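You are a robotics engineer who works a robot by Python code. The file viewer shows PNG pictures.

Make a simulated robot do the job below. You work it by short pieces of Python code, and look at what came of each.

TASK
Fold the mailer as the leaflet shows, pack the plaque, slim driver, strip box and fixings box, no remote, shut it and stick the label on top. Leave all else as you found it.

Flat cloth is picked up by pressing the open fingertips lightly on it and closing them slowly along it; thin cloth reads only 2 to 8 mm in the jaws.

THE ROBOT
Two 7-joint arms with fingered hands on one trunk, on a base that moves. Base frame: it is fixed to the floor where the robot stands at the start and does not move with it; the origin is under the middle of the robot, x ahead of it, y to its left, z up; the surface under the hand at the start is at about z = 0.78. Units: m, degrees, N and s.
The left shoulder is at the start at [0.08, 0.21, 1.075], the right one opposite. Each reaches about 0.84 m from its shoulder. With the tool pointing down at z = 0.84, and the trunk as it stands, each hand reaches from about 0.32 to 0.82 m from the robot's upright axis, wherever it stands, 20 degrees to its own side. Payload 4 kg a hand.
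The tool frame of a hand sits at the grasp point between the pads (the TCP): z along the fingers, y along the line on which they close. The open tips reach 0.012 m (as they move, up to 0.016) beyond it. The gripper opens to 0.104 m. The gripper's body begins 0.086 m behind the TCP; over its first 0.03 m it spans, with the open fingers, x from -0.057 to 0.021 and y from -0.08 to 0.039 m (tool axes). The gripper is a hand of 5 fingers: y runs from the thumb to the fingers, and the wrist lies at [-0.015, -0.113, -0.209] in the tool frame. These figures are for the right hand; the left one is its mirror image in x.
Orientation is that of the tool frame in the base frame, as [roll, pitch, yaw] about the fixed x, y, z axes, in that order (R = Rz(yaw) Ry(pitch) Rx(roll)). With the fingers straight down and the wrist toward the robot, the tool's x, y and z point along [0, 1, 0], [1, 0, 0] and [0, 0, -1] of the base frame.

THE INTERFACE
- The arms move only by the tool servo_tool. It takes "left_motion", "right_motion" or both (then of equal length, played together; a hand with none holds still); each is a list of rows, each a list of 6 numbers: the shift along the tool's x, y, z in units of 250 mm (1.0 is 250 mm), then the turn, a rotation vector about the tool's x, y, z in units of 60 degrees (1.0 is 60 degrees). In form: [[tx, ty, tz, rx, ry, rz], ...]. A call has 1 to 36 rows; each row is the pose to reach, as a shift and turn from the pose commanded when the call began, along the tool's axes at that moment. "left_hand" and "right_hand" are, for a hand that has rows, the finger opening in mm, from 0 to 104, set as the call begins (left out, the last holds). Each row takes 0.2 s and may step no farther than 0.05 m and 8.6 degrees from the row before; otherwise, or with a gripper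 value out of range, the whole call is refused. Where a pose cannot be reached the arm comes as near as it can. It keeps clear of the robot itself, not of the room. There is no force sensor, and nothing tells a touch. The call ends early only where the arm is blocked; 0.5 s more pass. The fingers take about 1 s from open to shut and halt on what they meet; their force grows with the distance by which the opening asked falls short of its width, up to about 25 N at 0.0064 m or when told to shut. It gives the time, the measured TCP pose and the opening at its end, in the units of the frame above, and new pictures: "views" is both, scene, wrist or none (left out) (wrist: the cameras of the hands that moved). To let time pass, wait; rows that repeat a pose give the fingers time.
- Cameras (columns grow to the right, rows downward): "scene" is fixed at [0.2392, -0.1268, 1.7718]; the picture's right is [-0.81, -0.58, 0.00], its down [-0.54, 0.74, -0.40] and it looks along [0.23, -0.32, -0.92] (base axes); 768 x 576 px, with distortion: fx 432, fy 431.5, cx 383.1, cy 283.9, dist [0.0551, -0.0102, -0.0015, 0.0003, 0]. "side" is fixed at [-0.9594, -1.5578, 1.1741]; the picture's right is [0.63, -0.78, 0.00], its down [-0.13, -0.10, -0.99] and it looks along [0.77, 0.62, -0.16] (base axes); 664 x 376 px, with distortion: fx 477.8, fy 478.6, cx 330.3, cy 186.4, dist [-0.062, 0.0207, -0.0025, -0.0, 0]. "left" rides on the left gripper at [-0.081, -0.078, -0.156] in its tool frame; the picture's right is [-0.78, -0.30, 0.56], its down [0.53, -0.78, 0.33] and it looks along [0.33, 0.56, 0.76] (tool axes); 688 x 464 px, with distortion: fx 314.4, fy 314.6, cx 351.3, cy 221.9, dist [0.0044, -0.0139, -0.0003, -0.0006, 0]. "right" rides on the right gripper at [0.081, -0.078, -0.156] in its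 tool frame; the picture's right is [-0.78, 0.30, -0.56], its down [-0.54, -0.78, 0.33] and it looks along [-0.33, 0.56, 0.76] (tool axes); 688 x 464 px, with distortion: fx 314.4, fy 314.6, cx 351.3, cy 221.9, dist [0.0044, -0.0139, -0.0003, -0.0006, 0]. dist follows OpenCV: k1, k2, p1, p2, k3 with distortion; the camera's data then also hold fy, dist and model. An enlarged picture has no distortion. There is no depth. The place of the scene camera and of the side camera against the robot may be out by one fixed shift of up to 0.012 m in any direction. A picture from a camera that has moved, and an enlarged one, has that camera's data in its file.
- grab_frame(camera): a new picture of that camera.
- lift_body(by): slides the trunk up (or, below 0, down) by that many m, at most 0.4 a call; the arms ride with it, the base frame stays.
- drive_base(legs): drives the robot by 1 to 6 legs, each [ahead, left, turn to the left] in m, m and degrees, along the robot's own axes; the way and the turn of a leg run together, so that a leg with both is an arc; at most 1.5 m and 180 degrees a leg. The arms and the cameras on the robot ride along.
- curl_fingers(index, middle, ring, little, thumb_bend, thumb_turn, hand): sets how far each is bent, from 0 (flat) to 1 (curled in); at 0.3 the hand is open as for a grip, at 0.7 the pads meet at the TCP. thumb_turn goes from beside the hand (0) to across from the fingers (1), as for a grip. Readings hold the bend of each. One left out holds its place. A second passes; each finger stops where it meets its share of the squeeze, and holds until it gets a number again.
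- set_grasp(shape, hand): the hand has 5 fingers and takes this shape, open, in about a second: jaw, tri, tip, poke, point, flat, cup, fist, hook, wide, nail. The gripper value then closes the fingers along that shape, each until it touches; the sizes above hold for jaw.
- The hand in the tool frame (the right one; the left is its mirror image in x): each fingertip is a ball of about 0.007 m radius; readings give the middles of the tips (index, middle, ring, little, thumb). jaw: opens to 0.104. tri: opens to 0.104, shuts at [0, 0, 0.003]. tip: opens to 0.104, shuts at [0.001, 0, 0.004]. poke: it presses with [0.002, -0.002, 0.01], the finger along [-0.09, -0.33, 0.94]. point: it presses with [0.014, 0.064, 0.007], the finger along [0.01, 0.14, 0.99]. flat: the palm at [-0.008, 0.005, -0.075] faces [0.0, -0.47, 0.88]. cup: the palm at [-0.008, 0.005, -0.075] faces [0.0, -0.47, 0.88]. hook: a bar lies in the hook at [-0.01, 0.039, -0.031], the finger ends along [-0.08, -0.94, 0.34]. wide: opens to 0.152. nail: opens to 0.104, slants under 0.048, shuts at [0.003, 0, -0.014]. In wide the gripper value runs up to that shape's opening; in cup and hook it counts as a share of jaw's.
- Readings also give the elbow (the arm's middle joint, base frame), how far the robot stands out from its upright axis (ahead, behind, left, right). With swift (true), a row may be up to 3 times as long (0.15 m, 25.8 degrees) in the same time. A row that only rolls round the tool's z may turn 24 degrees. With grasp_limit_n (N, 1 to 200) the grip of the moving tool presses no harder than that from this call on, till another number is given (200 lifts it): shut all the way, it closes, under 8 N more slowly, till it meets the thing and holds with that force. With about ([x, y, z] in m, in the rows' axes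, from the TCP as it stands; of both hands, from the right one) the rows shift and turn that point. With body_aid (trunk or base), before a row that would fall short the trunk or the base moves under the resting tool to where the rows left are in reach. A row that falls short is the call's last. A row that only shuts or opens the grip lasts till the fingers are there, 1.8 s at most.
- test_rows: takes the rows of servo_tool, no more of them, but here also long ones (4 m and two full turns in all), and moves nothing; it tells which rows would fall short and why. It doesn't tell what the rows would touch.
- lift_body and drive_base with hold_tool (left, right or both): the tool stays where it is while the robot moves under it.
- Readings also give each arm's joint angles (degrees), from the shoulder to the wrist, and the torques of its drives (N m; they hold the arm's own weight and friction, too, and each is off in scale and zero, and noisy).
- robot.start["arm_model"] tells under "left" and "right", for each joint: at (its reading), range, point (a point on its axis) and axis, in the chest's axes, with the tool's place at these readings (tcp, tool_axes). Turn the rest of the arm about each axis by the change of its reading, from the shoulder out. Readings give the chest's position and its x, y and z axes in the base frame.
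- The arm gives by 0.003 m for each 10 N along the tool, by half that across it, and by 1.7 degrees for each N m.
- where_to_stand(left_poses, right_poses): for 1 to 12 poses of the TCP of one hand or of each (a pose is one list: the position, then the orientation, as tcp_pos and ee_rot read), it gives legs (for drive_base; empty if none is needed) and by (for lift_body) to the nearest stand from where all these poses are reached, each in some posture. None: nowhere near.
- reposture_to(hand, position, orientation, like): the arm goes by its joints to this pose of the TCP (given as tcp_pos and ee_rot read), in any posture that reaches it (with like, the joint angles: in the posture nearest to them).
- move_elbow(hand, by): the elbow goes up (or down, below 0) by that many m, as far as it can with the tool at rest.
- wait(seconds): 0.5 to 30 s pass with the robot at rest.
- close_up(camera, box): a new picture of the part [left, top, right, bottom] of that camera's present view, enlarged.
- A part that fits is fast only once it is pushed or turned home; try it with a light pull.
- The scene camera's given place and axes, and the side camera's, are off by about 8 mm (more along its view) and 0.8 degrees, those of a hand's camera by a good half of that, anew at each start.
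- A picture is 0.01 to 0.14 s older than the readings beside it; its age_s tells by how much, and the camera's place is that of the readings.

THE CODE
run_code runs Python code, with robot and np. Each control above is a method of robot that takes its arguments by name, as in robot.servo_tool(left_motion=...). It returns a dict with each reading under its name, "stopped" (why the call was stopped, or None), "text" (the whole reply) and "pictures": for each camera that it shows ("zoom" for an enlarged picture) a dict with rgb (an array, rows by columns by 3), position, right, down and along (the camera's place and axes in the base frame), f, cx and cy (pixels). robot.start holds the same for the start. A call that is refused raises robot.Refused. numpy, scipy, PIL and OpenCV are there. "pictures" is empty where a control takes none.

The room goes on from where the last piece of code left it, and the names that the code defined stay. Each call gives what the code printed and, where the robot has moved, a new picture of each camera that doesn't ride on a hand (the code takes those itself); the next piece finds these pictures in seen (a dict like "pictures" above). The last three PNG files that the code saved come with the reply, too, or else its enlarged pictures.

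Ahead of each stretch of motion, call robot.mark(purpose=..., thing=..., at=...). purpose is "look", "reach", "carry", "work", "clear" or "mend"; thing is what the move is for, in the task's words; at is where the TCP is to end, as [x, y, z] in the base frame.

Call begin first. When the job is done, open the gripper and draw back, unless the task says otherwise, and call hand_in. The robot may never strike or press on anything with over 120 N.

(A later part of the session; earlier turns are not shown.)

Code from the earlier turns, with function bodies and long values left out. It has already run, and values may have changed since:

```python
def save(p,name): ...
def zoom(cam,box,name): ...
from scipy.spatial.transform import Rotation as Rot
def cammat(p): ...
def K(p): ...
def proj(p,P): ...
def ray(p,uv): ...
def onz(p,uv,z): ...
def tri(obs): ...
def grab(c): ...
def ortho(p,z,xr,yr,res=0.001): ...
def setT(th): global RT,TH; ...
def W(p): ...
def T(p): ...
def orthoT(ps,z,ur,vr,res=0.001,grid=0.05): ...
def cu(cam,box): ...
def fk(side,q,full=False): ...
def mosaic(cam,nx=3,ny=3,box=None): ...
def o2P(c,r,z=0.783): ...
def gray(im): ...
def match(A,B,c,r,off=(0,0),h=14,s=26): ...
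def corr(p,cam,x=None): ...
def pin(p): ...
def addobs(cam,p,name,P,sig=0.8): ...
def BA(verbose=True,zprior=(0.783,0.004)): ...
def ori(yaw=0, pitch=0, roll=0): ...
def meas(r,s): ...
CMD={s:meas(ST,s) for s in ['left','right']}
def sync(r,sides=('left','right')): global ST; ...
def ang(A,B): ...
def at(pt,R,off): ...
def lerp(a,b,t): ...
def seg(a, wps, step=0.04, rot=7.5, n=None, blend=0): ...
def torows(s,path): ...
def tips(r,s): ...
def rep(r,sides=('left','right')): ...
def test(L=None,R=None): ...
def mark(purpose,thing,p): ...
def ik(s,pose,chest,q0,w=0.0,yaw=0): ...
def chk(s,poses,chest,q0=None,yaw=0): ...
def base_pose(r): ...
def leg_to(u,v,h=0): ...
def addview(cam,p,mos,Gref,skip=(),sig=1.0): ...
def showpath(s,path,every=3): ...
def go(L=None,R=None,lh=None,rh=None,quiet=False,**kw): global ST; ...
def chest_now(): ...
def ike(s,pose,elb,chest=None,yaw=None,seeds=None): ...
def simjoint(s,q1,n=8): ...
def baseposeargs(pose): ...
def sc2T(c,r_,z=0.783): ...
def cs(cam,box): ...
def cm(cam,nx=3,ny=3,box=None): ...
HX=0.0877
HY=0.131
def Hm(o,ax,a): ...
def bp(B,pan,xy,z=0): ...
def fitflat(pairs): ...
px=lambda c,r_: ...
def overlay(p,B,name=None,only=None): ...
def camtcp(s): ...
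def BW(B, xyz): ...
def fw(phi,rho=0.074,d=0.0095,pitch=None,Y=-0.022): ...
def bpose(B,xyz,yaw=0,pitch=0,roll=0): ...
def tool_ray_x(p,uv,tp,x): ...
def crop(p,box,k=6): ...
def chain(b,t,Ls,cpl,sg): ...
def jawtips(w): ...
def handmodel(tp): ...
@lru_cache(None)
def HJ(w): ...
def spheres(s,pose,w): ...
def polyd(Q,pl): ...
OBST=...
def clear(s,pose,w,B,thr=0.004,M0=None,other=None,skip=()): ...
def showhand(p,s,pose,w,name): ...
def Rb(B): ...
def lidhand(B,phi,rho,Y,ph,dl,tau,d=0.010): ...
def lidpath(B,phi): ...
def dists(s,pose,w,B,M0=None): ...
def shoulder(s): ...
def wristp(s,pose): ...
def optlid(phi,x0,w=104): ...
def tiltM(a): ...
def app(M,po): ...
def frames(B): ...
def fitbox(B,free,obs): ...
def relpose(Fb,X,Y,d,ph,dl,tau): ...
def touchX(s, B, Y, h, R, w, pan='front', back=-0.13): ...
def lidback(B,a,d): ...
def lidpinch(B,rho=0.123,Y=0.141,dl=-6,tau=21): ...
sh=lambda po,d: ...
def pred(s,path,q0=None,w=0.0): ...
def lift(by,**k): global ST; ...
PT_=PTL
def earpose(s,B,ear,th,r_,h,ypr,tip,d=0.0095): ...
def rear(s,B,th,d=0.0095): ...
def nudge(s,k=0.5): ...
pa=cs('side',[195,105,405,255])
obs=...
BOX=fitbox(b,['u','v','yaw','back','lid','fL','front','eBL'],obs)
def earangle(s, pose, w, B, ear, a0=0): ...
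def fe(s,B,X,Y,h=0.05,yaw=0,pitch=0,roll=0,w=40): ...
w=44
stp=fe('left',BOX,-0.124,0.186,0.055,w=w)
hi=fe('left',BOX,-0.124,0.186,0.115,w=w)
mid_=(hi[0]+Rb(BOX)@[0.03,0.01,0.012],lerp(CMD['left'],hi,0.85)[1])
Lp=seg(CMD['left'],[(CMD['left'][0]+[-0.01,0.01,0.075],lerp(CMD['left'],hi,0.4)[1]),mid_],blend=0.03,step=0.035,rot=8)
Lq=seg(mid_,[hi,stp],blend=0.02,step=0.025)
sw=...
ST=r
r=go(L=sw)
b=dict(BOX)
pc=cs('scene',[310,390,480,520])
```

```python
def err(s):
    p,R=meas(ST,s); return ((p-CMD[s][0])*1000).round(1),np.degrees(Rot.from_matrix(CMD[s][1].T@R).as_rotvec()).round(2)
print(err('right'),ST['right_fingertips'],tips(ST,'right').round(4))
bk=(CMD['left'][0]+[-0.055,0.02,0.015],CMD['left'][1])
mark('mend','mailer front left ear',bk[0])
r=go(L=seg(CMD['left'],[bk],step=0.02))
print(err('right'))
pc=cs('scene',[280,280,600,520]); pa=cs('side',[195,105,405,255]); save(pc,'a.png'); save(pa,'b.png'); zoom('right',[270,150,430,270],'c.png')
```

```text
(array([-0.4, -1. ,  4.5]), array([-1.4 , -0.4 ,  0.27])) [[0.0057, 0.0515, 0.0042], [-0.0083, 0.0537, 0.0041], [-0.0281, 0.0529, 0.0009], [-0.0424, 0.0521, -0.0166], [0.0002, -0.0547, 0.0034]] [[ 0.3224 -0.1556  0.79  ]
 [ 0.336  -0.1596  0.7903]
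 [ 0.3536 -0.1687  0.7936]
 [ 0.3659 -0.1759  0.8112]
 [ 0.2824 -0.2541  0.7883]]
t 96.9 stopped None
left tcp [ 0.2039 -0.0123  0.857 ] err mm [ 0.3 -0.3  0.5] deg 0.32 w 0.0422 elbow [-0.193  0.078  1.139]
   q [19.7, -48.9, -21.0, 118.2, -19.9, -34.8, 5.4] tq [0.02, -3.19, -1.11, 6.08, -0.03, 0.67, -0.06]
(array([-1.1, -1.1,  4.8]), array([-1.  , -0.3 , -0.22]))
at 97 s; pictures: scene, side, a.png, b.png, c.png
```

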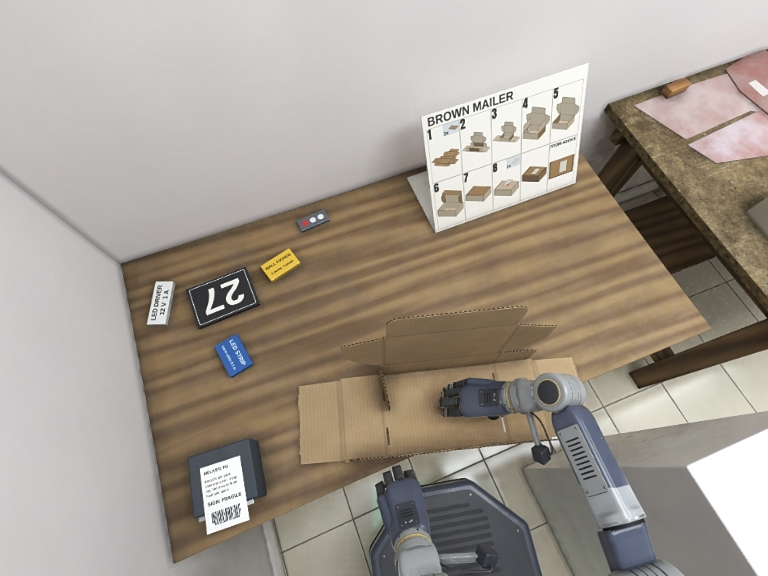

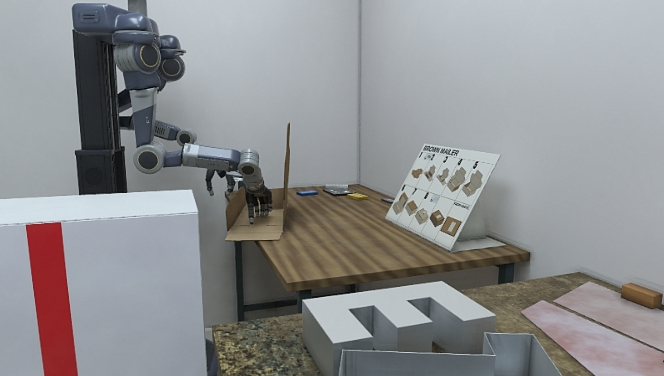

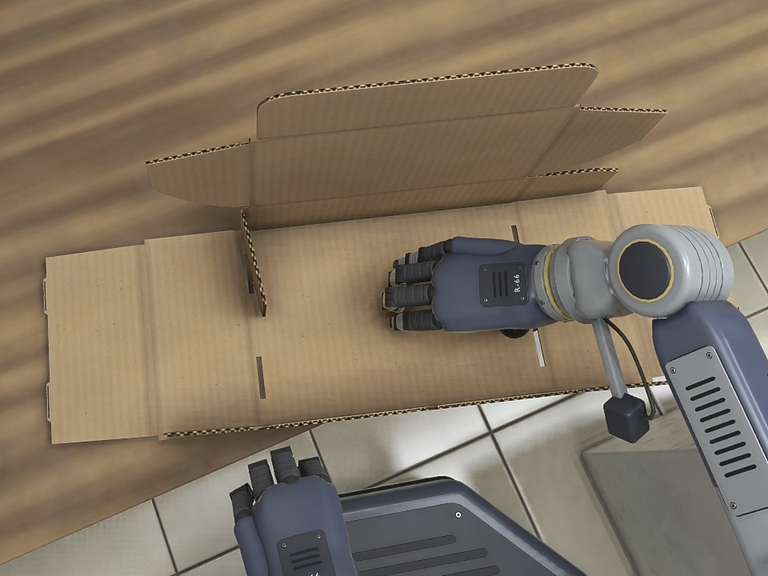

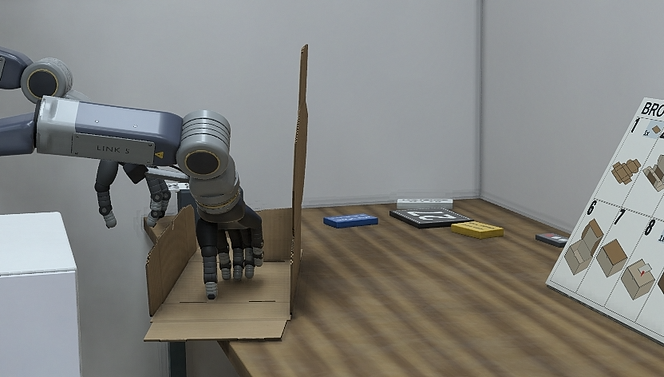

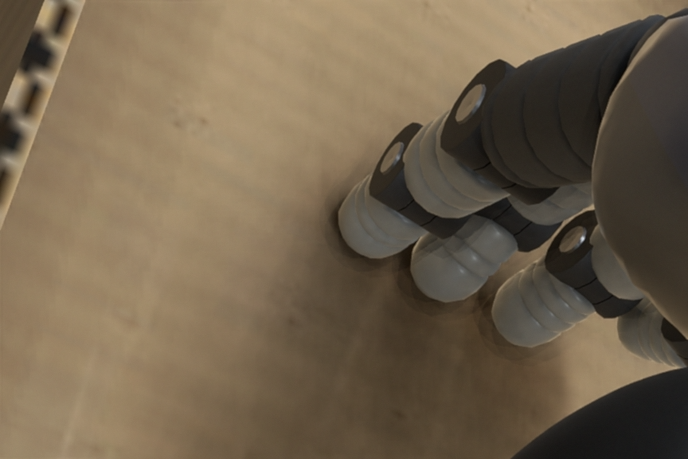

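```python
obs=[(pc,(46,258),'iL',(0.081,0.3146)),(pc,(52,443),'iL',(-0.081,0.3146)),(pc,(700,187),'iR',(0.081,-0.3146)),(pc,(145,240),'oL',(0.0875,0.2222)),(pc,(164,435),'eFL',(-0.1567,0.2124)),(pc,(618,169),'eBR',(0.1567,-0.2124)),(pc,(667,112),'fR',(0.31,-0.2012)),(pc,(146,163),'fL',(0.31,0.2012)),(pc,(265,303),'eBL',(0.1567,0.2124)),(pc,(264,316),'eBL',(0.0901,0.2124)),
(pa,(281,338),'iR',(0.081,-0.3146)),(pa,(144,340),'iR',(-0.081,-0.3146)),(pa,(146,266),'eFR',(-0.1567,-0.2124))]
BOX=fitbox(BOX,['u','v','yaw','back','lid','fL','front','eBL'],obs)
h1=(CMD['right'][0]+[0,0,-0.0003],ori(-6.82+72,0.5,-10))
def moveM(B,u,v,yaw):
    b=dict(B); b.update(u=u,v=v,yaw=yaw); return frames(b)['base']@np.linalg.inv(frames(B)['base'])
tg=(0.318,-0.143,0.0)
Rp=seg(CMD['right'],[h1],n=3)+[app(moveM(BOX,*(np.array([BOX['u'],BOX['v'],BOX['yaw']])*(1-t)+np.array(tg)*t)),h1) for t in np.linspace(0,1,8)[1:]]
b=dict(BOX); b.update(u=tg[0],v=tg[1],yaw=tg[2])
print(clear('right',Rp[-1],104,b,0.008,skip=('base',)),'|left:',clear('left',CMD['left'],44,b,0.02),(Rp[-1][0]+np.array(jawtips(104))@Rp[-1][1].T).round(3))
stp=fe('left',b,-0.125,0.195,0.03,pitch=35,w=44); print(stp[0],CMD['left'][0],clear('left',stp,44,b,0.02))
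```

```text
{'u': 0.3358, 'v': -0.1544, 'yaw': -15.7161, 'back': 88.4407, 'lid': -1.2839, 'fL': -1.8718, 'front': 89.7598, 'eBL': 99.0025} res mm [-0.3 -0.3 -0.4  1.2  0.7 -0.3 -0.9  0.  -0.2  1.9  0.7  1.6  0.9 -0.2
 -0.   0.  -0.1 -0.9 -0.4 -1.4  0.2  1.  -0.5  1.1  4.3 -0.8]
indexT/table:-3 middleT/table:0 ringT/table:6 thumbT/table:-3 |left: indexP/front:19 indexM/front:3 indexT/front:-6 middleM/front:11 middleT/front:0 ringM/front:20 ringT/front:17 indexM/eFL:8 indexT/eFL:4 middleM/eFL:10 middleT/eFL:-3 ringM/eFL:11 ringT/eFL:1 littleM/eFL:16 littleT/eFL:6 [[ 0.307 -0.139  0.784]
 [ 0.324 -0.142  0.787]
 [ 0.339 -0.143  0.793]
 [ 0.35  -0.149  0.815]
 [ 0.294 -0.258  0.785]]
[0.16707324 0.058      0.7991186 ] [ 0.20364035 -0.0120751   0.8565    ]
at 97 s; pictures: none, as the robot has not moved
```

```python
stp=fe('left',b,-0.122,0.197,0.024,pitch=33,w=44)
Lp=seg(CMD['left'],[(np.array([0.165,0.02,0.84]),lerp(CMD['left'],stp,0.5)[1]),stp],blend=0.02,n=7)
E,Q=pred('left',Lp); print(Q[-1].round(0),E[-1].round(3))
test(L=Lp,R=Rp)
mark('mend','mailer',Rp[-1][0])
r=go(L=Lp,R=Rp,rh=104); print(err('right'),tips(r,'right').round(4))
pc=cs('scene',[280,280,600,520]); pa=cs('side',[195,105,405,255]); overlay(pc,b,'a.png'); overlay(pa,b,'b.png')
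```

```text
[ 26. -53.  -2.  83. -17.  41.   7.   0.] [-0.202  0.046  1.159]
every row is in reach
left fingertips at the last pose, as now bent (base frame): [[0.196, -0.06, 0.806], [0.204, -0.045, 0.806], [0.212, -0.031, 0.81], [0.216, -0.015, 0.821], [0.156, -0.028, 0.775]]
right fingertips at the last pose, as now bent (base frame): [[0.178, -0.288, 0.785], [0.191, -0.299, 0.789], [0.203, -0.309, 0.793], [0.211, -0.318, 0.813], [0.113, -0.372, 0.786]]
t 101.0 stopped None
left tcp [0.1692 0.0604 0.7944] err mm [-0.4  0.4  0.4] deg 0.1 w 0.0422 elbow [-0.106  0.27   1.127]
   q [-34.6, -45.3, -16.5, 82.5, -107.7, -64.3, 137.2] tq [0.39, -3.63, -0.29, 4.47, -0.92, -0.99, -0.05]
right tcp [ 0.303  -0.2002  0.7916] err mm [ 0.1 -1.6  3.4] deg 0.86 w 0.0957 elbow [-0.04  -0.274  1.022]
   q [-58.0, 8.3, 53.7, 76.2, 33.0, -73.5, -99.9] tq [1.07, 2.51, -0.24, 2.75, -0.3, 0.04, -0.26]
(array([ 0.1, -1.6,  3.4]), array([-0.7 , -0.01,  0.5 ])) [[ 0.3074 -0.1455  0.7883]
 [ 0.3239 -0.1434  0.791 ]
 [ 0.3409 -0.1454  0.7973]
 [ 0.3514 -0.1533  0.818 ]
 [ 0.2943 -0.2584  0.7886]]
at 102 s; pictures: scene, side, a.png, b.png
```

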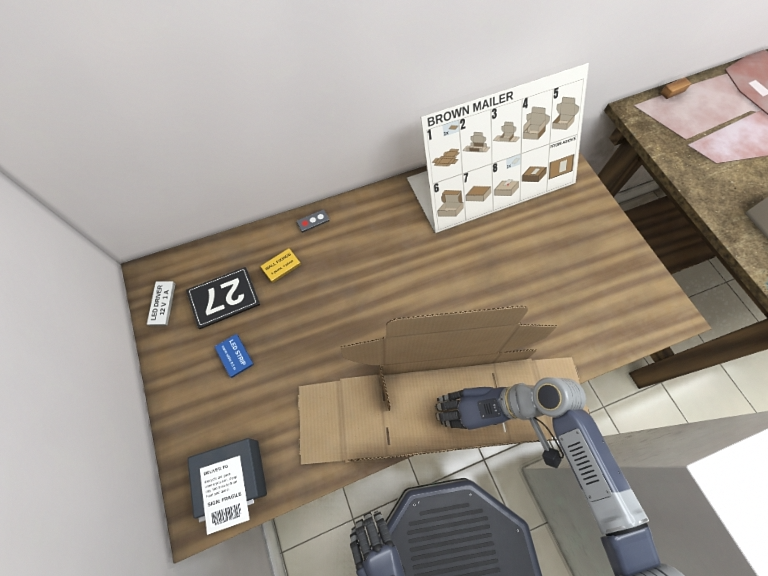

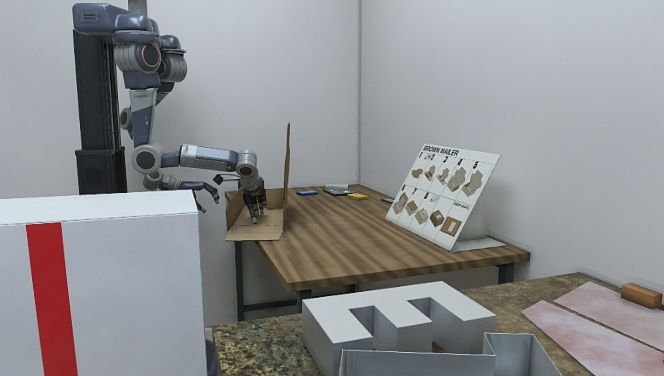

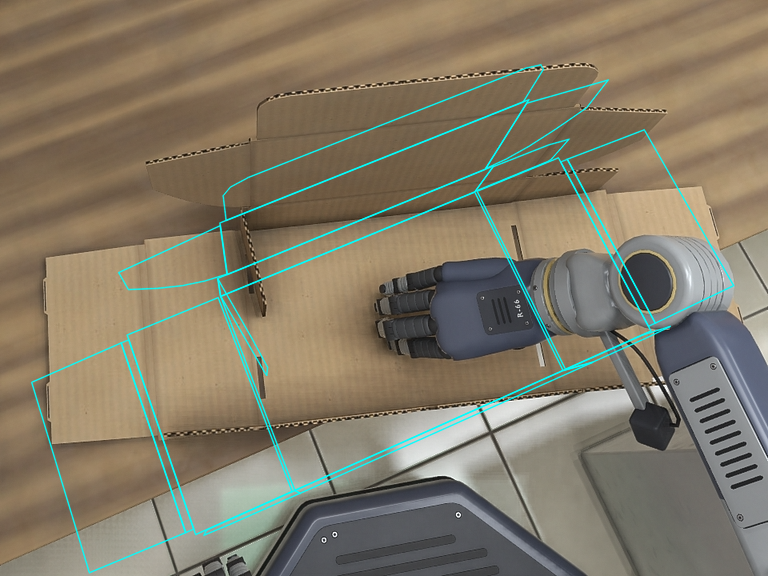

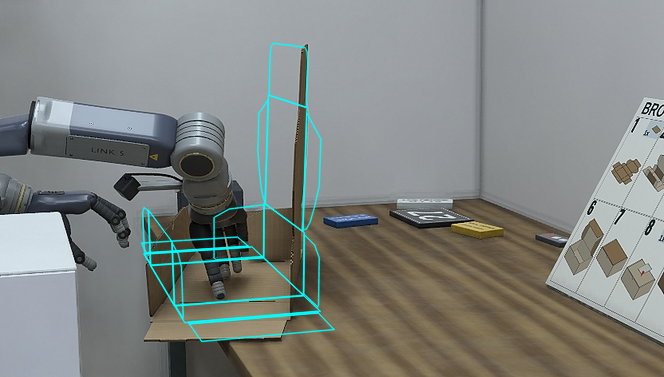

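```python
def contact(s,pose,w,B,ear):
    ea=earangle(s,pose,w,B,ear,-15)
    if not ea: return None
    b=dict(B); b[ear]=ea[0]; n,D=dists(s,pose,w,b); _,P,_=spheres(s,pose,w); F=frames(b)[ear]; q=(P[D[ear].argmin()]-F[:3,3])@F[:3,:3]
    return int(ea[0]),str(ea[1]),'h %.3f r %.3f'%(abs(q[0])-HX,abs(q[1])-HY),b
FE=[(-0.114,0.198,0.028,30,-8),(-0.096,0.198,0.028,28,-8),(-0.078,0.198,0.030,20,-12),(-0.060,0.192,0.032,12,-15),(-0.047,0.176,0.036,6,-15),(-0.0425,0.15,0.043,2,-8),(-0.0425,0.122,0.047,0,-2),(-0.0425,0.096,0.048,0,0)]
def fpath(s,B): return [fe(s,B,X,Y,h,0,pt,rl,44) for X,Y,h,pt,rl in FE]
for po in fpath('left',BOX):
    c=contact('left',po,44,BOX,'eFL'); print(c[:3] if c else None,clear('left',po,44,c[3] if c else BOX,0.006,other=('right',CMD['right'],104)))
P_=fpath('left',BOX)
Lin=seg(CMD['left'],[(P_[0][0]+[-0.03,0.008,0.003],P_[0][1]),P_[0]],blend=0.01,step=0.025); print([clear('left',po,44,BOX,0.006) for po in Lin])
sw=seg(P_[0],P_[1:],step=0.013,rot=5)
E,Q=pred('left',Lin+sw); print(Q[::3].round(0),E[::3].round(2))
test(L=Lin+sw)
```

```text
(-7, 'middleM', 'h 0.044 r 0.087') middleP/eFL:6 middleM/eFL:0 middleT/eFL:0
(7, 'middleM', 'h 0.044 r 0.085') indexM/eFL:5 indexT/eFL:5 middleP/eFL:5 middleM/eFL:1 middleT/eFL:1
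(20, 'indexM', 'h 0.047 r 0.070') indexP/eFL:4 indexM/eFL:0 indexT/eFL:0 middleM/eFL:2 middleT/eFL:2
(37, 'indexM', 'h 0.049 r 0.072') indexP/eFL:3 indexM/eFL:1 indexT/eFL:1
(55, 'indexM', 'h 0.052 r 0.068') indexP/eFL:3 indexM/eFL:1 indexT/eFL:1
(80, 'indexM', 'h 0.058 r 0.057') indexP/eFL:2 indexM/eFL:0 indexT/eFL:0
(114, 'indexT', 'h 0.047 r 0.045') thumbT/front:3 indexP/eFL:5 indexM/eFL:3 indexT/eFL:0
(138, 'indexT', 'h 0.048 r 0.056') thumbT/front:3 indexM/eFL:6 indexT/eFL:0
['', '', '', '', '']
[[ -42.  -48.  -10.   86. -108.  -58.  140.    0.]
 [ -63.  -54.    6.   87. -111.  -45.  156.    0.]
 [ -66.  -52.   16.   90. -103.  -31.  151.    0.]
 [ -85.  -58.   27.   96.  -60.  -21.  130.    0.]
 [-107.  -63.   31.  103.  -23.  -37.  112.    0.]
 [-107.  -50.   39.  107.   -8.  -54.   84.    0.]] [[-0.09  0.3   1.13]
 [-0.02  0.35  1.16]
 [-0.01  0.35  1.15]
 [ 0.07  0.37  1.18]
 [ 0.17  0.35  1.2 ]
 [ 0.15  0.32  1.14]]
every row is in reach
left fingertips at the last pose, as now bent (base frame): [[0.246, -0.215, 0.83], [0.258, -0.203, 0.831], [0.27, -0.193, 0.835], [0.283, -0.183, 0.847], [0.21, -0.166, 0.832]]
at 104 s; pictures: scene, side
```

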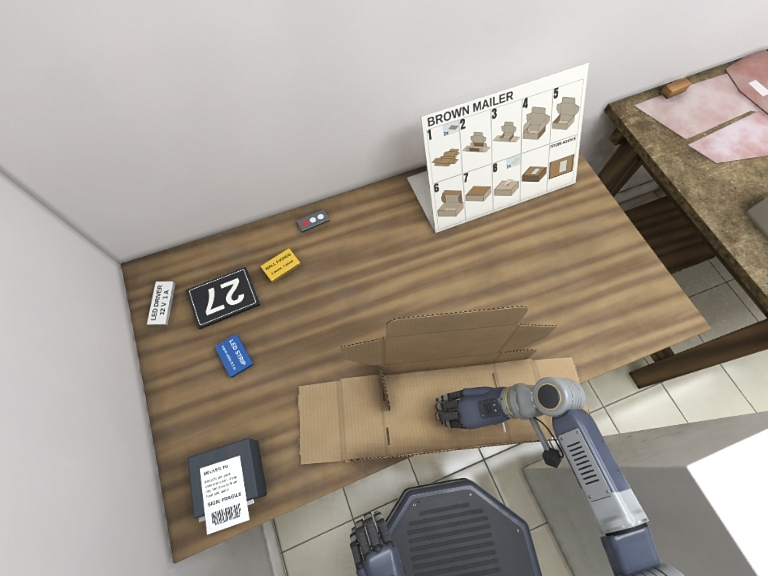

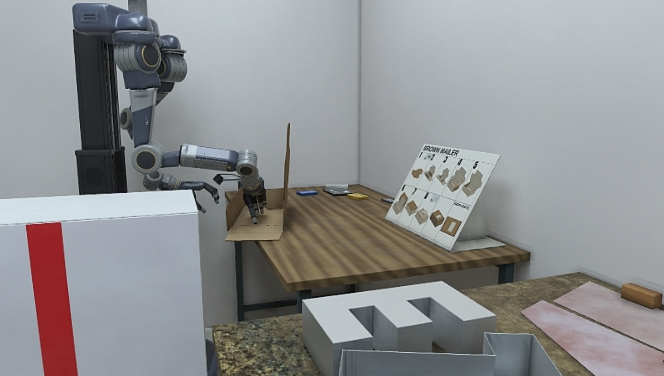

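```python
def pred2(s,path,q0,c,y):
    q=np.array(q0,float); E=[]; Q=[]
    for po in path:
        q,e,pts=ik(s,po,np.array(c),q,0.1,y); E.append(pts[3]); Q.append(np.r_[q,e])
    return np.array(E),np.array(Q)
FE=[(-0.114,0.200,0.020,40,-8),(-0.096,0.200,0.020,38,-8),(-0.078,0.200,0.024,22,-12),(-0.060,0.194,0.027,12,-15),(-0.047,0.178,0.032,6,-15),(-0.0425,0.15,0.041,2,-8),(-0.0425,0.122,0.047,0,-2),(-0.0425,0.095,0.048,0,0)]
P_=fpath('left',BOX)
for po in P_:
    c=contact('left',po,44,BOX,'eFL'); print(c[:3] if c else None,clear('left',po,44,c[3] if c else BOX,0.005,skip=('eFL',),other=('right',CMD['right'],104)))
Lin=seg(CMD['left'],[(P_[0][0]+[-0.03,0.008,0.003],P_[0][1]),P_[0]],blend=0.01,step=0.025); sw=seg(P_[0],P_[1:],step=0.013,rot=5)
c0,y0=chest_now()
for tgt in [(-0.17,-0.10,-6),(-0.19,-0.10,-10)]:
  for s,path in [('left',Lin+sw),('right',[CMD['right']])]:
    q=np.array(ST[s+'_joint angles'])
    for t in np.linspace(0,1,6)[1:]:
        c=c0*(1-t)+np.array([tgt[0],tgt[1],c0[2]])*t; y=y0*(1-t)+tgt[2]*t; q,e,pts=ik(s,CMD[s],c,q,0.1,y)
    print(tgt,s,q.round(0),round(e,1),pts[3].round(2))
    E,Q=pred2(s,path,q,c,y); print(Q[::5].round(0),E[::5].round(2).tolist())
```

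```text
(-13, 'indexT', 'h 0.020 r 0.073') 
(4, 'middleM', 'h 0.037 r 0.087') 
(19, 'indexM', 'h 0.042 r 0.072') thumbT/table:0
(36, 'indexM', 'h 0.044 r 0.074') 
(53, 'indexM', 'h 0.048 r 0.069') 
(80, 'indexM', 'h 0.056 r 0.057') 
(114, 'indexT', 'h 0.047 r 0.045') thumbT/front:3
(139, 'indexT', 'h 0.048 r 0.057') thumbT/front:3
(-0.17, -0.1, -6) left [ -42.  -37.    1.   85. -104.  -45.  130.] 0.0 [-0.2   0.25  1.09]
[[ -52.  -38.    9.   82. -109.  -42.  141.    0.]
 [ -87.  -41.   32.   68. -120.  -41.  171.    0.]
 [ -85.  -39.   53.   81. -114.    5.  163.    0.]
 [ -83.  -11.   78.   87. -156.   47.  172.    0.]
 [ -83.   -5.   74.   90. -164.   51.  172.   46.]] [[-0.18, 0.27, 1.1], [-0.07, 0.31, 1.11], [-0.08, 0.3, 1.09], [-0.09, 0.16, 1.03], [-0.09, 0.13, 1.02]]
(-0.17, -0.1, -6) right [ -39.   25.   53.   60.   20.  -74. -107.] 0.0 [-0.02 -0.24  1.05]
[[ -39.   25.   53.   60.   20.  -74. -107.    0.]] [[-0.02, -0.24, 1.05]]
(-0.19, -0.1, -10) left [ -41.  -37.    3.   85. -102.  -45.  130.] 0.0 [-0.2   0.25  1.09]
[[ -51.  -39.   11.   82. -108.  -42.  141.    0.]
 [ -87.  -42.   32.   67. -117.  -43.  171.    0.]
 [ -97.  -52.   45.   79.  -79.  -11.  148.    0.]
 [-107.  -48.   62.   86.   22.  -30.   47.    0.]
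 [-107.  -19.   80.   90.    3.  -53.   26.    0.]] [[-0.18, 0.27, 1.1], [-0.06, 0.31, 1.11], [-0.02, 0.33, 1.15], [0.01, 0.31, 1.13], [-0.05, 0.19, 1.04]]
(-0.19, -0.1, -10) right [ -36.   32.   49.   50.   16.  -71. -109.] 0.0 [-0.02 -0.24  1.06]
[[ -36.   32.   49.   50.   16.  -71. -108.    0.]] [[-0.02, -0.24, 1.06]]
at 104 s; pictures: none, as the robot has not moved
```

```python
mark('mend','mailer front left ear',P_[0][0])
r=robot.drive_base(legs=[leg_to(-0.155,-0.112,-8)],hold_tool='both'); ST=r; rep(r); print(base_pose(r),shoulder('left'),shoulder('right'))
def armclear(s,E,path):
    out=[]
    for e,po in zip(E,path):
        w_=wristp(s,po); P=np.vstack([np.linspace(e,w_,12),np.linspace(shoulder(s),e,8)]); rr=np.r_[0.065,np.full(11,0.047),np.full(8,0.055)]
        out.append([ (np.linalg.norm(np.maximum(np.maximum(np.array(OBST[k][0])-P,P-OBST[k][1]),0),axis=1)-rr).min() for k in ['crate','wallL','holder','table']])
    return dict(zip(['crate','wallL','holder','table'],np.min(out,0).round(3)))
def fpath(s,B,w=52): return [fe(s,B,X,Y,h,0,pt,rl,w) for X,Y,h,pt,rl in FE]
FE=[(-0.114,0.202,0.028,28,-14),(-0.096,0.202,0.029,27,-14),(-0.078,0.201,0.033,21,-16),(-0.060,0.195,0.033,17,-18),(-0.045,0.180,0.035,10,-18),(-0.035,0.15,0.042,4,-10),(-0.035,0.12,0.047,1,-3),(-0.035,0.086,0.048,0,0)]
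pc=cs('scene',[280,280,600,520]); overlay(pc,BOX,'a.png')
P_=fpath('left',BOX)
for po in P_:
    c=contact('left',po,52,BOX,'eFL'); print(c[:3] if c else None,clear('left',po,52,c[3] if c else BOX,0.005,skip=('eFL',),other=('right',CMD['right'],104)))
Lin=seg(CMD['left'],[(P_[0][0]+[-0.03,0.008,0.003],P_[0][1]),P_[0]],blend=0.01,step=0.025); sw=seg(P_[0],P_[1:],step=0.013,rot=5)
E,Q=pred('left',Lin+sw,w=0.1); print(Q[::4].round(0),armclear('left',E,Lin+sw)); test(L=Lin+sw)
```

```text
t 106.3 stopped None
left tcp [0.1712 0.0612 0.7934] err mm [ 1.6  1.2 -0.6] deg 0.37 w 0.0422 elbow [-0.181  0.248  1.107]
   q [-42.9, -40.4, -0.2, 84.7, -104.3, -49.4, 134.1] tq [-0.11, -2.38, 0.77, 4.84, -0.81, -0.81, -0.01]
right tcp [ 0.3029 -0.1994  0.7933] err mm [ 0.1 -0.8  5.1] deg 0.69 w 0.0916 elbow [-0.032 -0.256  1.039]
   q [-44.5, 22.7, 52.5, 63.5, 22.1, -73.6, -104.5] tq [0.76, 4.38, -0.74, 2.67, -0.46, 0.32, -0.15]
(array([-0.15440516, -0.11263582]), np.float64(-8.100000000000001)) [-0.04630477  0.08710511  1.3235    ] [-0.10548329 -0.32870482  1.3235    ]
(-11, 'indexM', 'h 0.046 r 0.078') 
(3, 'indexM', 'h 0.047 r 0.074') 
(18, 'indexM', 'h 0.050 r 0.074') 
(34, 'indexM', 'h 0.050 r 0.074') 
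(51, 'indexM', 'h 0.051 r 0.071') 
(81, 'indexT', 'h 0.042 r 0.055') 
(113, 'indexT', 'h 0.047 r 0.053') thumbT/front:3
(139, 'indexT', 'h 0.048 r 0.069') thumbT/front:3
[[ -51.  -44.    7.   86. -106.  -42.  141.    0.]
 [ -96.  -57.   21.   79.  -99.  -43.  172.    0.]
 [-103.  -60.   33.   82.  -90.  -23.  172.    2.]
 [-107.  -56.   49.   89.    2.  -20.   77.    0.]
 [-107.  -37.   61.   95.    7.  -47.   49.    0.]] {'crate': np.float64(0.441), 'wallL': np.float64(0.031), 'holder': np.float64(0.141), 'table': np.float64(0.163)}
left hand would fall short: row 12 (row 12: joint 1 at its end (1 is at the shoulder); short by 0.01 m and 3.0 degrees; another posture of the arm reaches the last pose; with body_aid the robot looks for a place from which the rows are in reach)
left fingertips at the last pose, as now bent (base frame): [[0.241, -0.224, 0.83], [0.253, -0.212, 0.831], [0.266, -0.202, 0.835], [0.279, -0.193, 0.847], [0.205, -0.176, 0.832]]
at 109 s; pictures: scene, side, a.png
```

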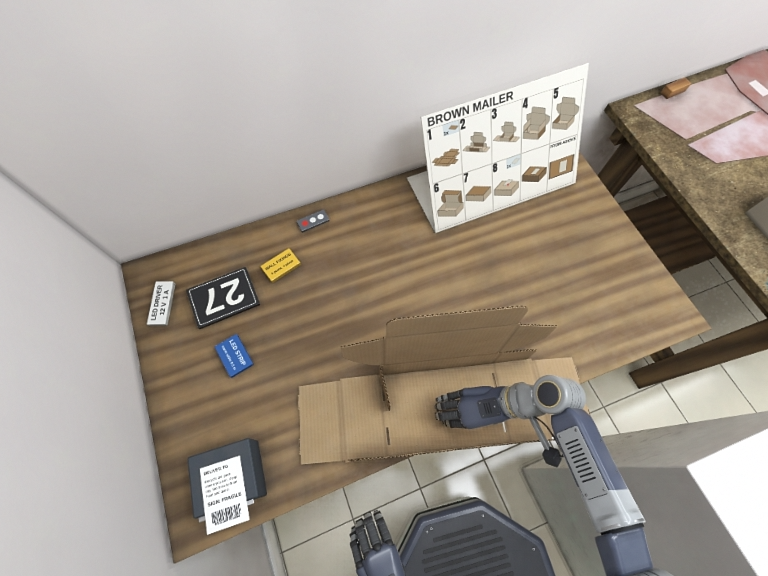

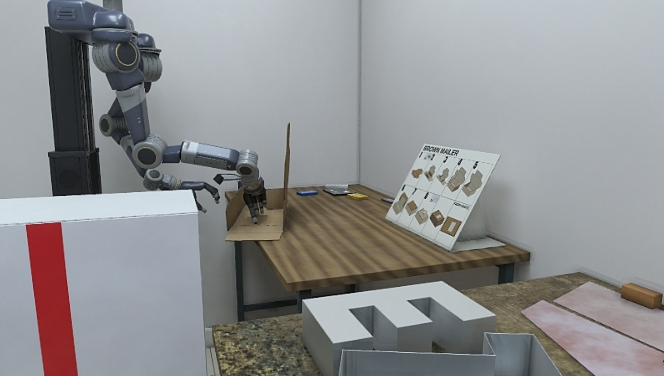

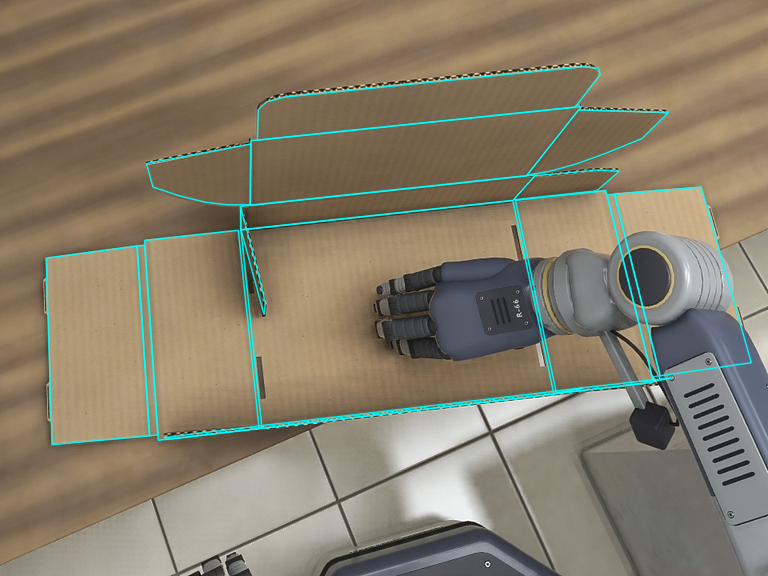

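```python
def simclear(s,q1,w,B,n=14):
    c,y=chest_now(); Rc=Rot.from_euler('z',y,degrees=True).as_matrix(); q0=np.array(ST[s+'_joint angles'])
    for t in np.linspace(0,1,n+1):
        P,A,pts,_=fk(s,q0+(q1-q0)*t,True); po=(Rc@P+c,Rc@A); o='right' if s=='left' else 'left'
        print(round(t,2),po[0].round(3),'elbow',(Rc@pts[3]+c).round(2),clear(s,po,w,B,0.03,other=(o,CMD[o],104)))
tgt=(P_[0][0]+[-0.06,0.016,0.02],P_[0][1]); print(tgt[0])
for el in [(-0.3,0.1,1.0),(-0.25,0.2,1.0)]:
    q,e,pts=ike('left',tgt,el,seeds=[[0,-35,0,85,0,10,0],[-20,-35,0,85,60,20,-40]]); print(q.round(0),e,pts[3].round(2))
    L2_=seg(tgt,[P_[0]],step=0.025)+sw
    E,Q=pred('left',L2_,q,0.1); print(Q[::3].round(0))
    simclear('left',q,44,BOX,8)
```

```text
[0.19344726 0.10156702 0.81713044]
[ -0. -32.  29.  86. -78.  48.  83.] 0.000737491203346633 [-0.22  0.1   1.08]
[[  -2.  -28.   29.   84.  -80.   47.   84.    0.]
 [  -5.  -19.   30.   79.  -86.   43.   88.    0.]
 [ -10.  -11.   34.   81. -111.   47.  115.    0.]
 [ -14.   -7.   30.   87. -137.   49.  142.    0.]
 [ -18.   -7.   20.   93. -163.   49.  167.    0.]
 [ -45.   -8.   40.   94. -164.   50.  172.   36.]]
0.0 [0.173 0.062 0.795] elbow [-0.18  0.25  1.11] 
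0.12 [0.177 0.071 0.771] elbow [-0.19  0.23  1.1 ] 
0.25 [0.178 0.077 0.754] elbow [-0.2   0.22  1.1 ] 
0.38 [0.179 0.08  0.745] elbow [-0.21  0.2   1.1 ] 
0.5 [0.181 0.083 0.744] elbow [-0.22  0.18  1.09] 
0.62 [0.184 0.084 0.751] elbow [-0.22  0.16  1.09] 
0.75 [0.188 0.088 0.766] elbow [-0.22  0.14  1.08] 
0.88 [0.192 0.093 0.789] elbow [-0.22  0.12  1.08] 
1.0 [0.193 0.102 0.817] elbow [-0.22  0.1   1.08] 
[-18. -38.  31.  86. -61.  37.  76.] 0.0012083729284410576 [-0.23  0.17  1.1 ]
[[ -21.  -34.   33.   84.  -62.   35.   78.    0.]
 [ -30.  -26.   39.   79.  -69.   32.   84.    0.]
 [ -53.  -25.   54.   81.  -95.   29.  122.    0.]
 [ -58.  -17.   60.   87. -133.   40.  155.    0.]
 [ -43.   -9.   41.   93. -163.   48.  172.    0.]
 [ -45.   -8.   40.   94. -164.   50.  172.   36.]]
0.0 [0.173 0.062 0.795] elbow [-0.18  0.25  1.11] 
0.12 [0.172 0.077 0.769] elbow [-0.19  0.24  1.11] 
0.25 [0.17  0.086 0.75 ] elbow [-0.19  0.23  1.1 ] 
0.38 [0.167 0.091 0.739] elbow [-0.2   0.22  1.1 ] 
0.5 [0.167 0.093 0.738] elbow [-0.21  0.21  1.1 ] 
0.62 [0.17  0.092 0.745] elbow [-0.21  0.2   1.1 ] 
0.75 [0.176 0.092 0.761] elbow [-0.22  0.19  1.1 ] 
0.88 [0.184 0.095 0.785] elbow [-0.22  0.18  1.1 ] 
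1.0 [0.193 0.102 0.817] elbow [-0.23  0.17  1.1 ]
at 109 s; pictures: none, as the robot has not moved
```

```python
FE=[(-0.114,0.201,0.027,18,27,0),(-0.096,0.201,0.028,18,25,0),(-0.078,0.200,0.031,18,18,0),(-0.060,0.195,0.031,16,13,-3),(-0.045,0.180,0.033,14,6,-4),(-0.0355,0.15,0.040,10,0,-2),(-0.0355,0.12,0.046,6,-3,0),(-0.0355,0.086,0.047,4,-3,0)]
def fpath(s,B,w=52): return [fe(s,B,X,Y,h,yw,pt,rl,w) for X,Y,h,yw,pt,rl in FE]
P_=fpath('left',BOX)
for po in P_:
    c=contact('left',po,52,BOX,'eFL'); print(c[:3] if c else None,clear('left',po,52,c[3] if c else BOX,0.005,skip=('eFL',),other=('right',CMD['right'],104)))
Lin=seg(CMD['left'],[(P_[0][0]+[-0.03,0.008,0.003],P_[0][1]),P_[0]],blend=0.01,step=0.025); sw=seg(P_[0],P_[1:],step=0.013,rot=4)
print([clear('left',po,52,BOX,0.005) for po in Lin])
E,Q=pred('left',Lin+sw,w=0.1); print(Q[::2].round(0),armclear('left',E,Lin+sw)); test(L=Lin+sw)
```

```text
(-11, 'indexM', 'h 0.045 r 0.073') 
(4, 'indexM', 'h 0.046 r 0.069') 
(20, 'indexM', 'h 0.049 r 0.070') 
(35, 'indexM', 'h 0.048 r 0.072') 
(54, 'indexP', 'h 0.074 r 0.071') 
(82, 'indexM', 'h 0.074 r 0.066') 
(113, 'indexT', 'h 0.046 r 0.053') thumbT/front:4
(139, 'indexT', 'h 0.047 r 0.068') thumbT/front:4
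['', '', '', '']
[[ -42.  -40.    4.   88. -100.  -43.  129.    0.]
 [ -41.  -37.   12.   90.  -89.  -32.  116.    0.]
 [ -41.  -31.   16.   89.  -79.  -28.  105.    0.]
 [ -51.  -29.   26.   92.  -48.  -31.   78.    0.]
 [ -68.  -29.   41.   93.  -23.  -33.   62.    0.]
 [ -82.  -29.   53.   93.   -5.  -41.   50.    0.]
 [ -92.  -26.   63.   94.    1.  -50.   41.    0.]
 [ -98.  -23.   68.   94.    2.  -56.   36.    0.]
 [-101.  -19.   70.   94.   -1.  -59.   33.    0.]] {'crate': np.float64(0.433), 'wallL': np.float64(0.132), 'holder': np.float64(0.218), 'table': np.float64(0.197)}
every row is in reach
left fingertips at the last pose, as now bent (base frame): [[0.241, -0.224, 0.829], [0.252, -0.211, 0.83], [0.264, -0.201, 0.834], [0.277, -0.191, 0.846], [0.202, -0.178, 0.834]]
at 111 s; pictures: scene, side
```

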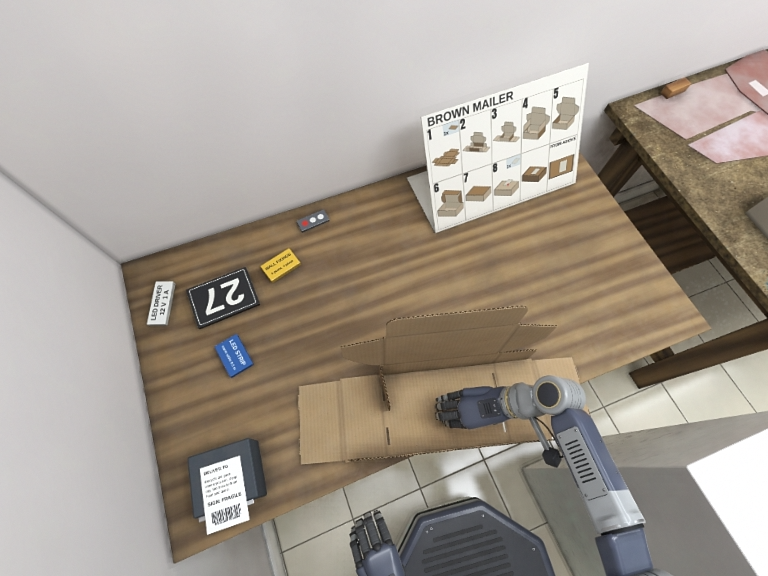

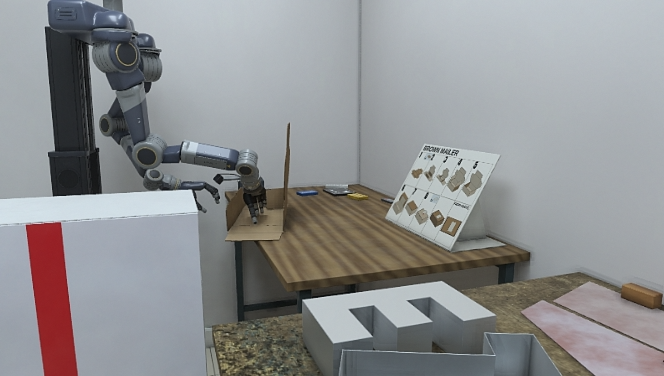

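```python
FE1=[(-0.114,0.201,0.032,18,18,0),(-0.096,0.201,0.032,18,17,0),(-0.078,0.200,0.033,18,16,-2),(-0.060,0.195,0.033,16,14,-5),(-0.045,0.180,0.035,14,10,-7)]
def fp1(s,B): return [fe(s,B,X,Y,h,yw,pt,rl,74) for X,Y,h,yw,pt,rl in FE1]
P1=fp1('left',BOX)
for po in P1:
    c=contact('left',po,74,BOX,'eFL'); print(c[:3] if c else None,clear('left',po,74,c[3] if c else BOX,0.005,skip=('eFL',),other=('right',CMD['right'],104)))
Lin=seg(CMD['left'],[(P1[0][0]+[-0.025,0.008,0.003],P1[0][1]),P1[0]],blend=0.01,step=0.025); sw=seg(P1[0],P1[1:],step=0.012,rot=4)
print([clear('left',po,74,BOX,0.004) for po in Lin])
test(L=Lin+sw)
mark('work','mailer front left ear',P_[-1][0])
hr=(CMD['right'][0]+[0,0,-0.002],CMD['right'][1])
r=go(L=Lin+sw,R=[hr],lh=74)
b=dict(BOX); b['eFL']=53
pc=cs('scene',[310,370,480,500]); overlay(pc,b,'a.png'); overlay(corr(grab('left'),'left'),b,'b.png')
```

```text
(-12, 'indexM', 'h 0.050 r 0.073') 
(3, 'indexM', 'h 0.050 r 0.069') 
(18, 'indexM', 'h 0.051 r 0.069') 
(33, 'indexM', 'h 0.051 r 0.070') 
(51, 'indexM', 'h 0.053 r 0.067') 
['', '', '', '']
every row is in reach
left fingertips at the last pose, as now bent (base frame): [[0.295, -0.149, 0.815], [0.304, -0.134, 0.813], [0.313, -0.121, 0.816], [0.323, -0.107, 0.826], [0.249, -0.111, 0.805]]
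t 116.4 stopped None
left tcp [0.2981 0.0395 0.8145] err mm [0.7 0.7 1.5] deg 0.48 w 0.0776 elbow [-0.091  0.245  1.073]
   q [-70.4, -30.4, 43.9, 93.9, -12.1, -31.0, 54.9] tq [0.04, -1.53, 1.63, 6.18, -0.47, 0.73, -0.06]
right tcp [ 0.3025 -0.1984  0.7928] err mm [-0.3  0.2  6.6] deg 1.18 w 0.0918 elbow [-0.032 -0.256  1.039]
   q [-44.4, 22.7, 52.5, 63.5, 22.5, -73.6, -104.5] tq [0.5, 5.64, -1.15, 3.01, 0.01, 0.21, -0.14]
at 117 s; pictures: scene, side, a.png, b.png
```

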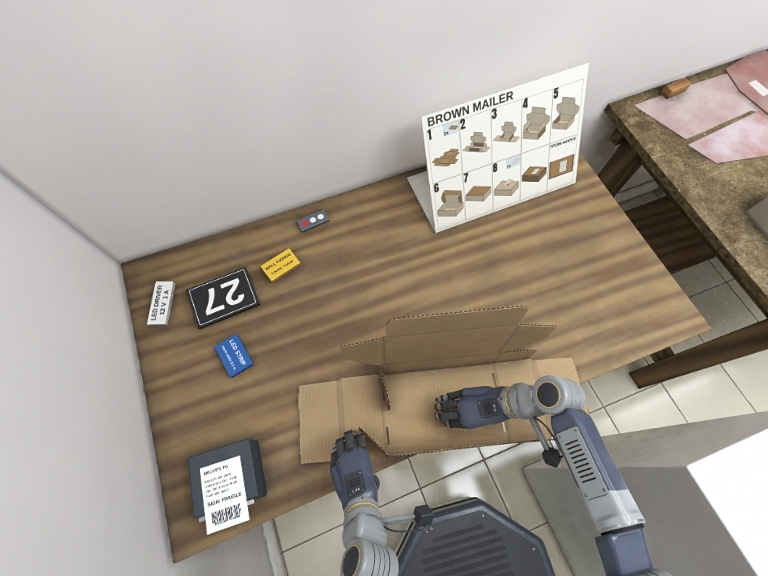

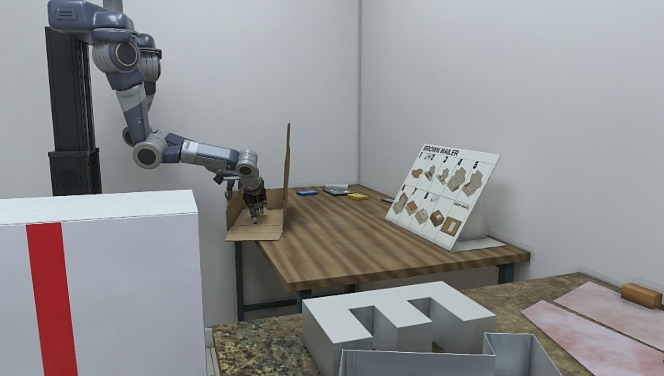

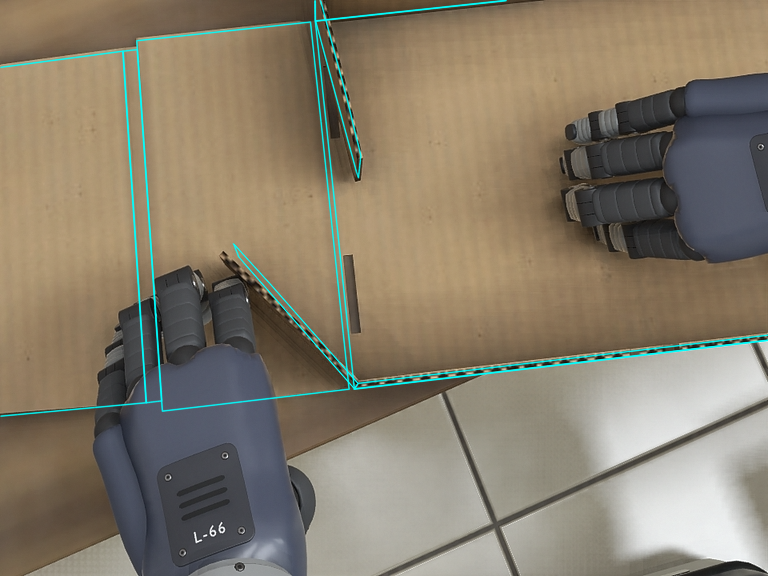

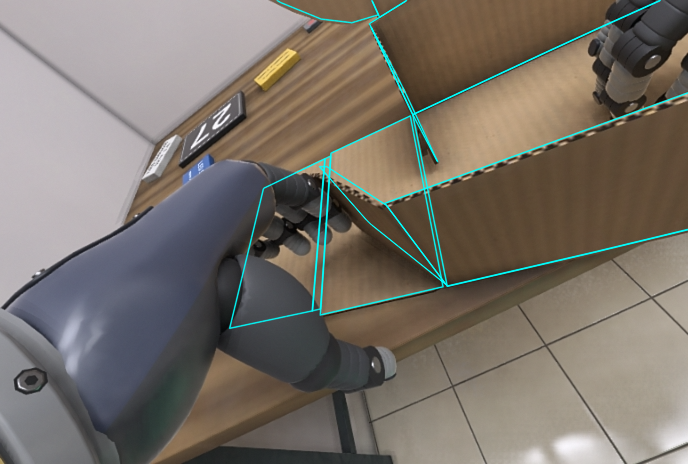

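```python
FE2=[(-0.040,0.168,0.037,12,4,-5),(-0.0355,0.148,0.042,8,0,-3),(-0.0355,0.12,0.046,6,-3,0),(-0.0355,0.087,0.047,4,-3,0)]
def fp2(s,B): return [fe(s,B,X,Y,h,yw,pt,rl,52) for X,Y,h,yw,pt,rl in FE2]
P2=fp2('left',BOX)
sw=seg(CMD['left'],P2,step=0.012,rot=5)
r=go(L=sw,lh=52)
b=dict(BOX); b['eFL']=138
pc=cs('scene',[310,370,480,500]); overlay(pc,b,'a.png'); overlay(corr(grab('left'),'left'),b,'b.png'); overlay(corr(grab('right'),'right'),b,'c.png')
```

```text
t 121.6 stopped None
left tcp [ 0.2966 -0.0484  0.8379] err mm [2.5 0.  2.7] deg 0.34 w 0.0525 elbow [-0.046  0.159  1.032]
   q [-95.2, -12.4, 69.4, 94.6, -2.9, -58.9, 26.9] tq [-0.53, 0.26, 0.83, 6.03, -0.18, 0.72, -0.06]
at 123 s; pictures: scene, side, a.png, b.png, c.png
```

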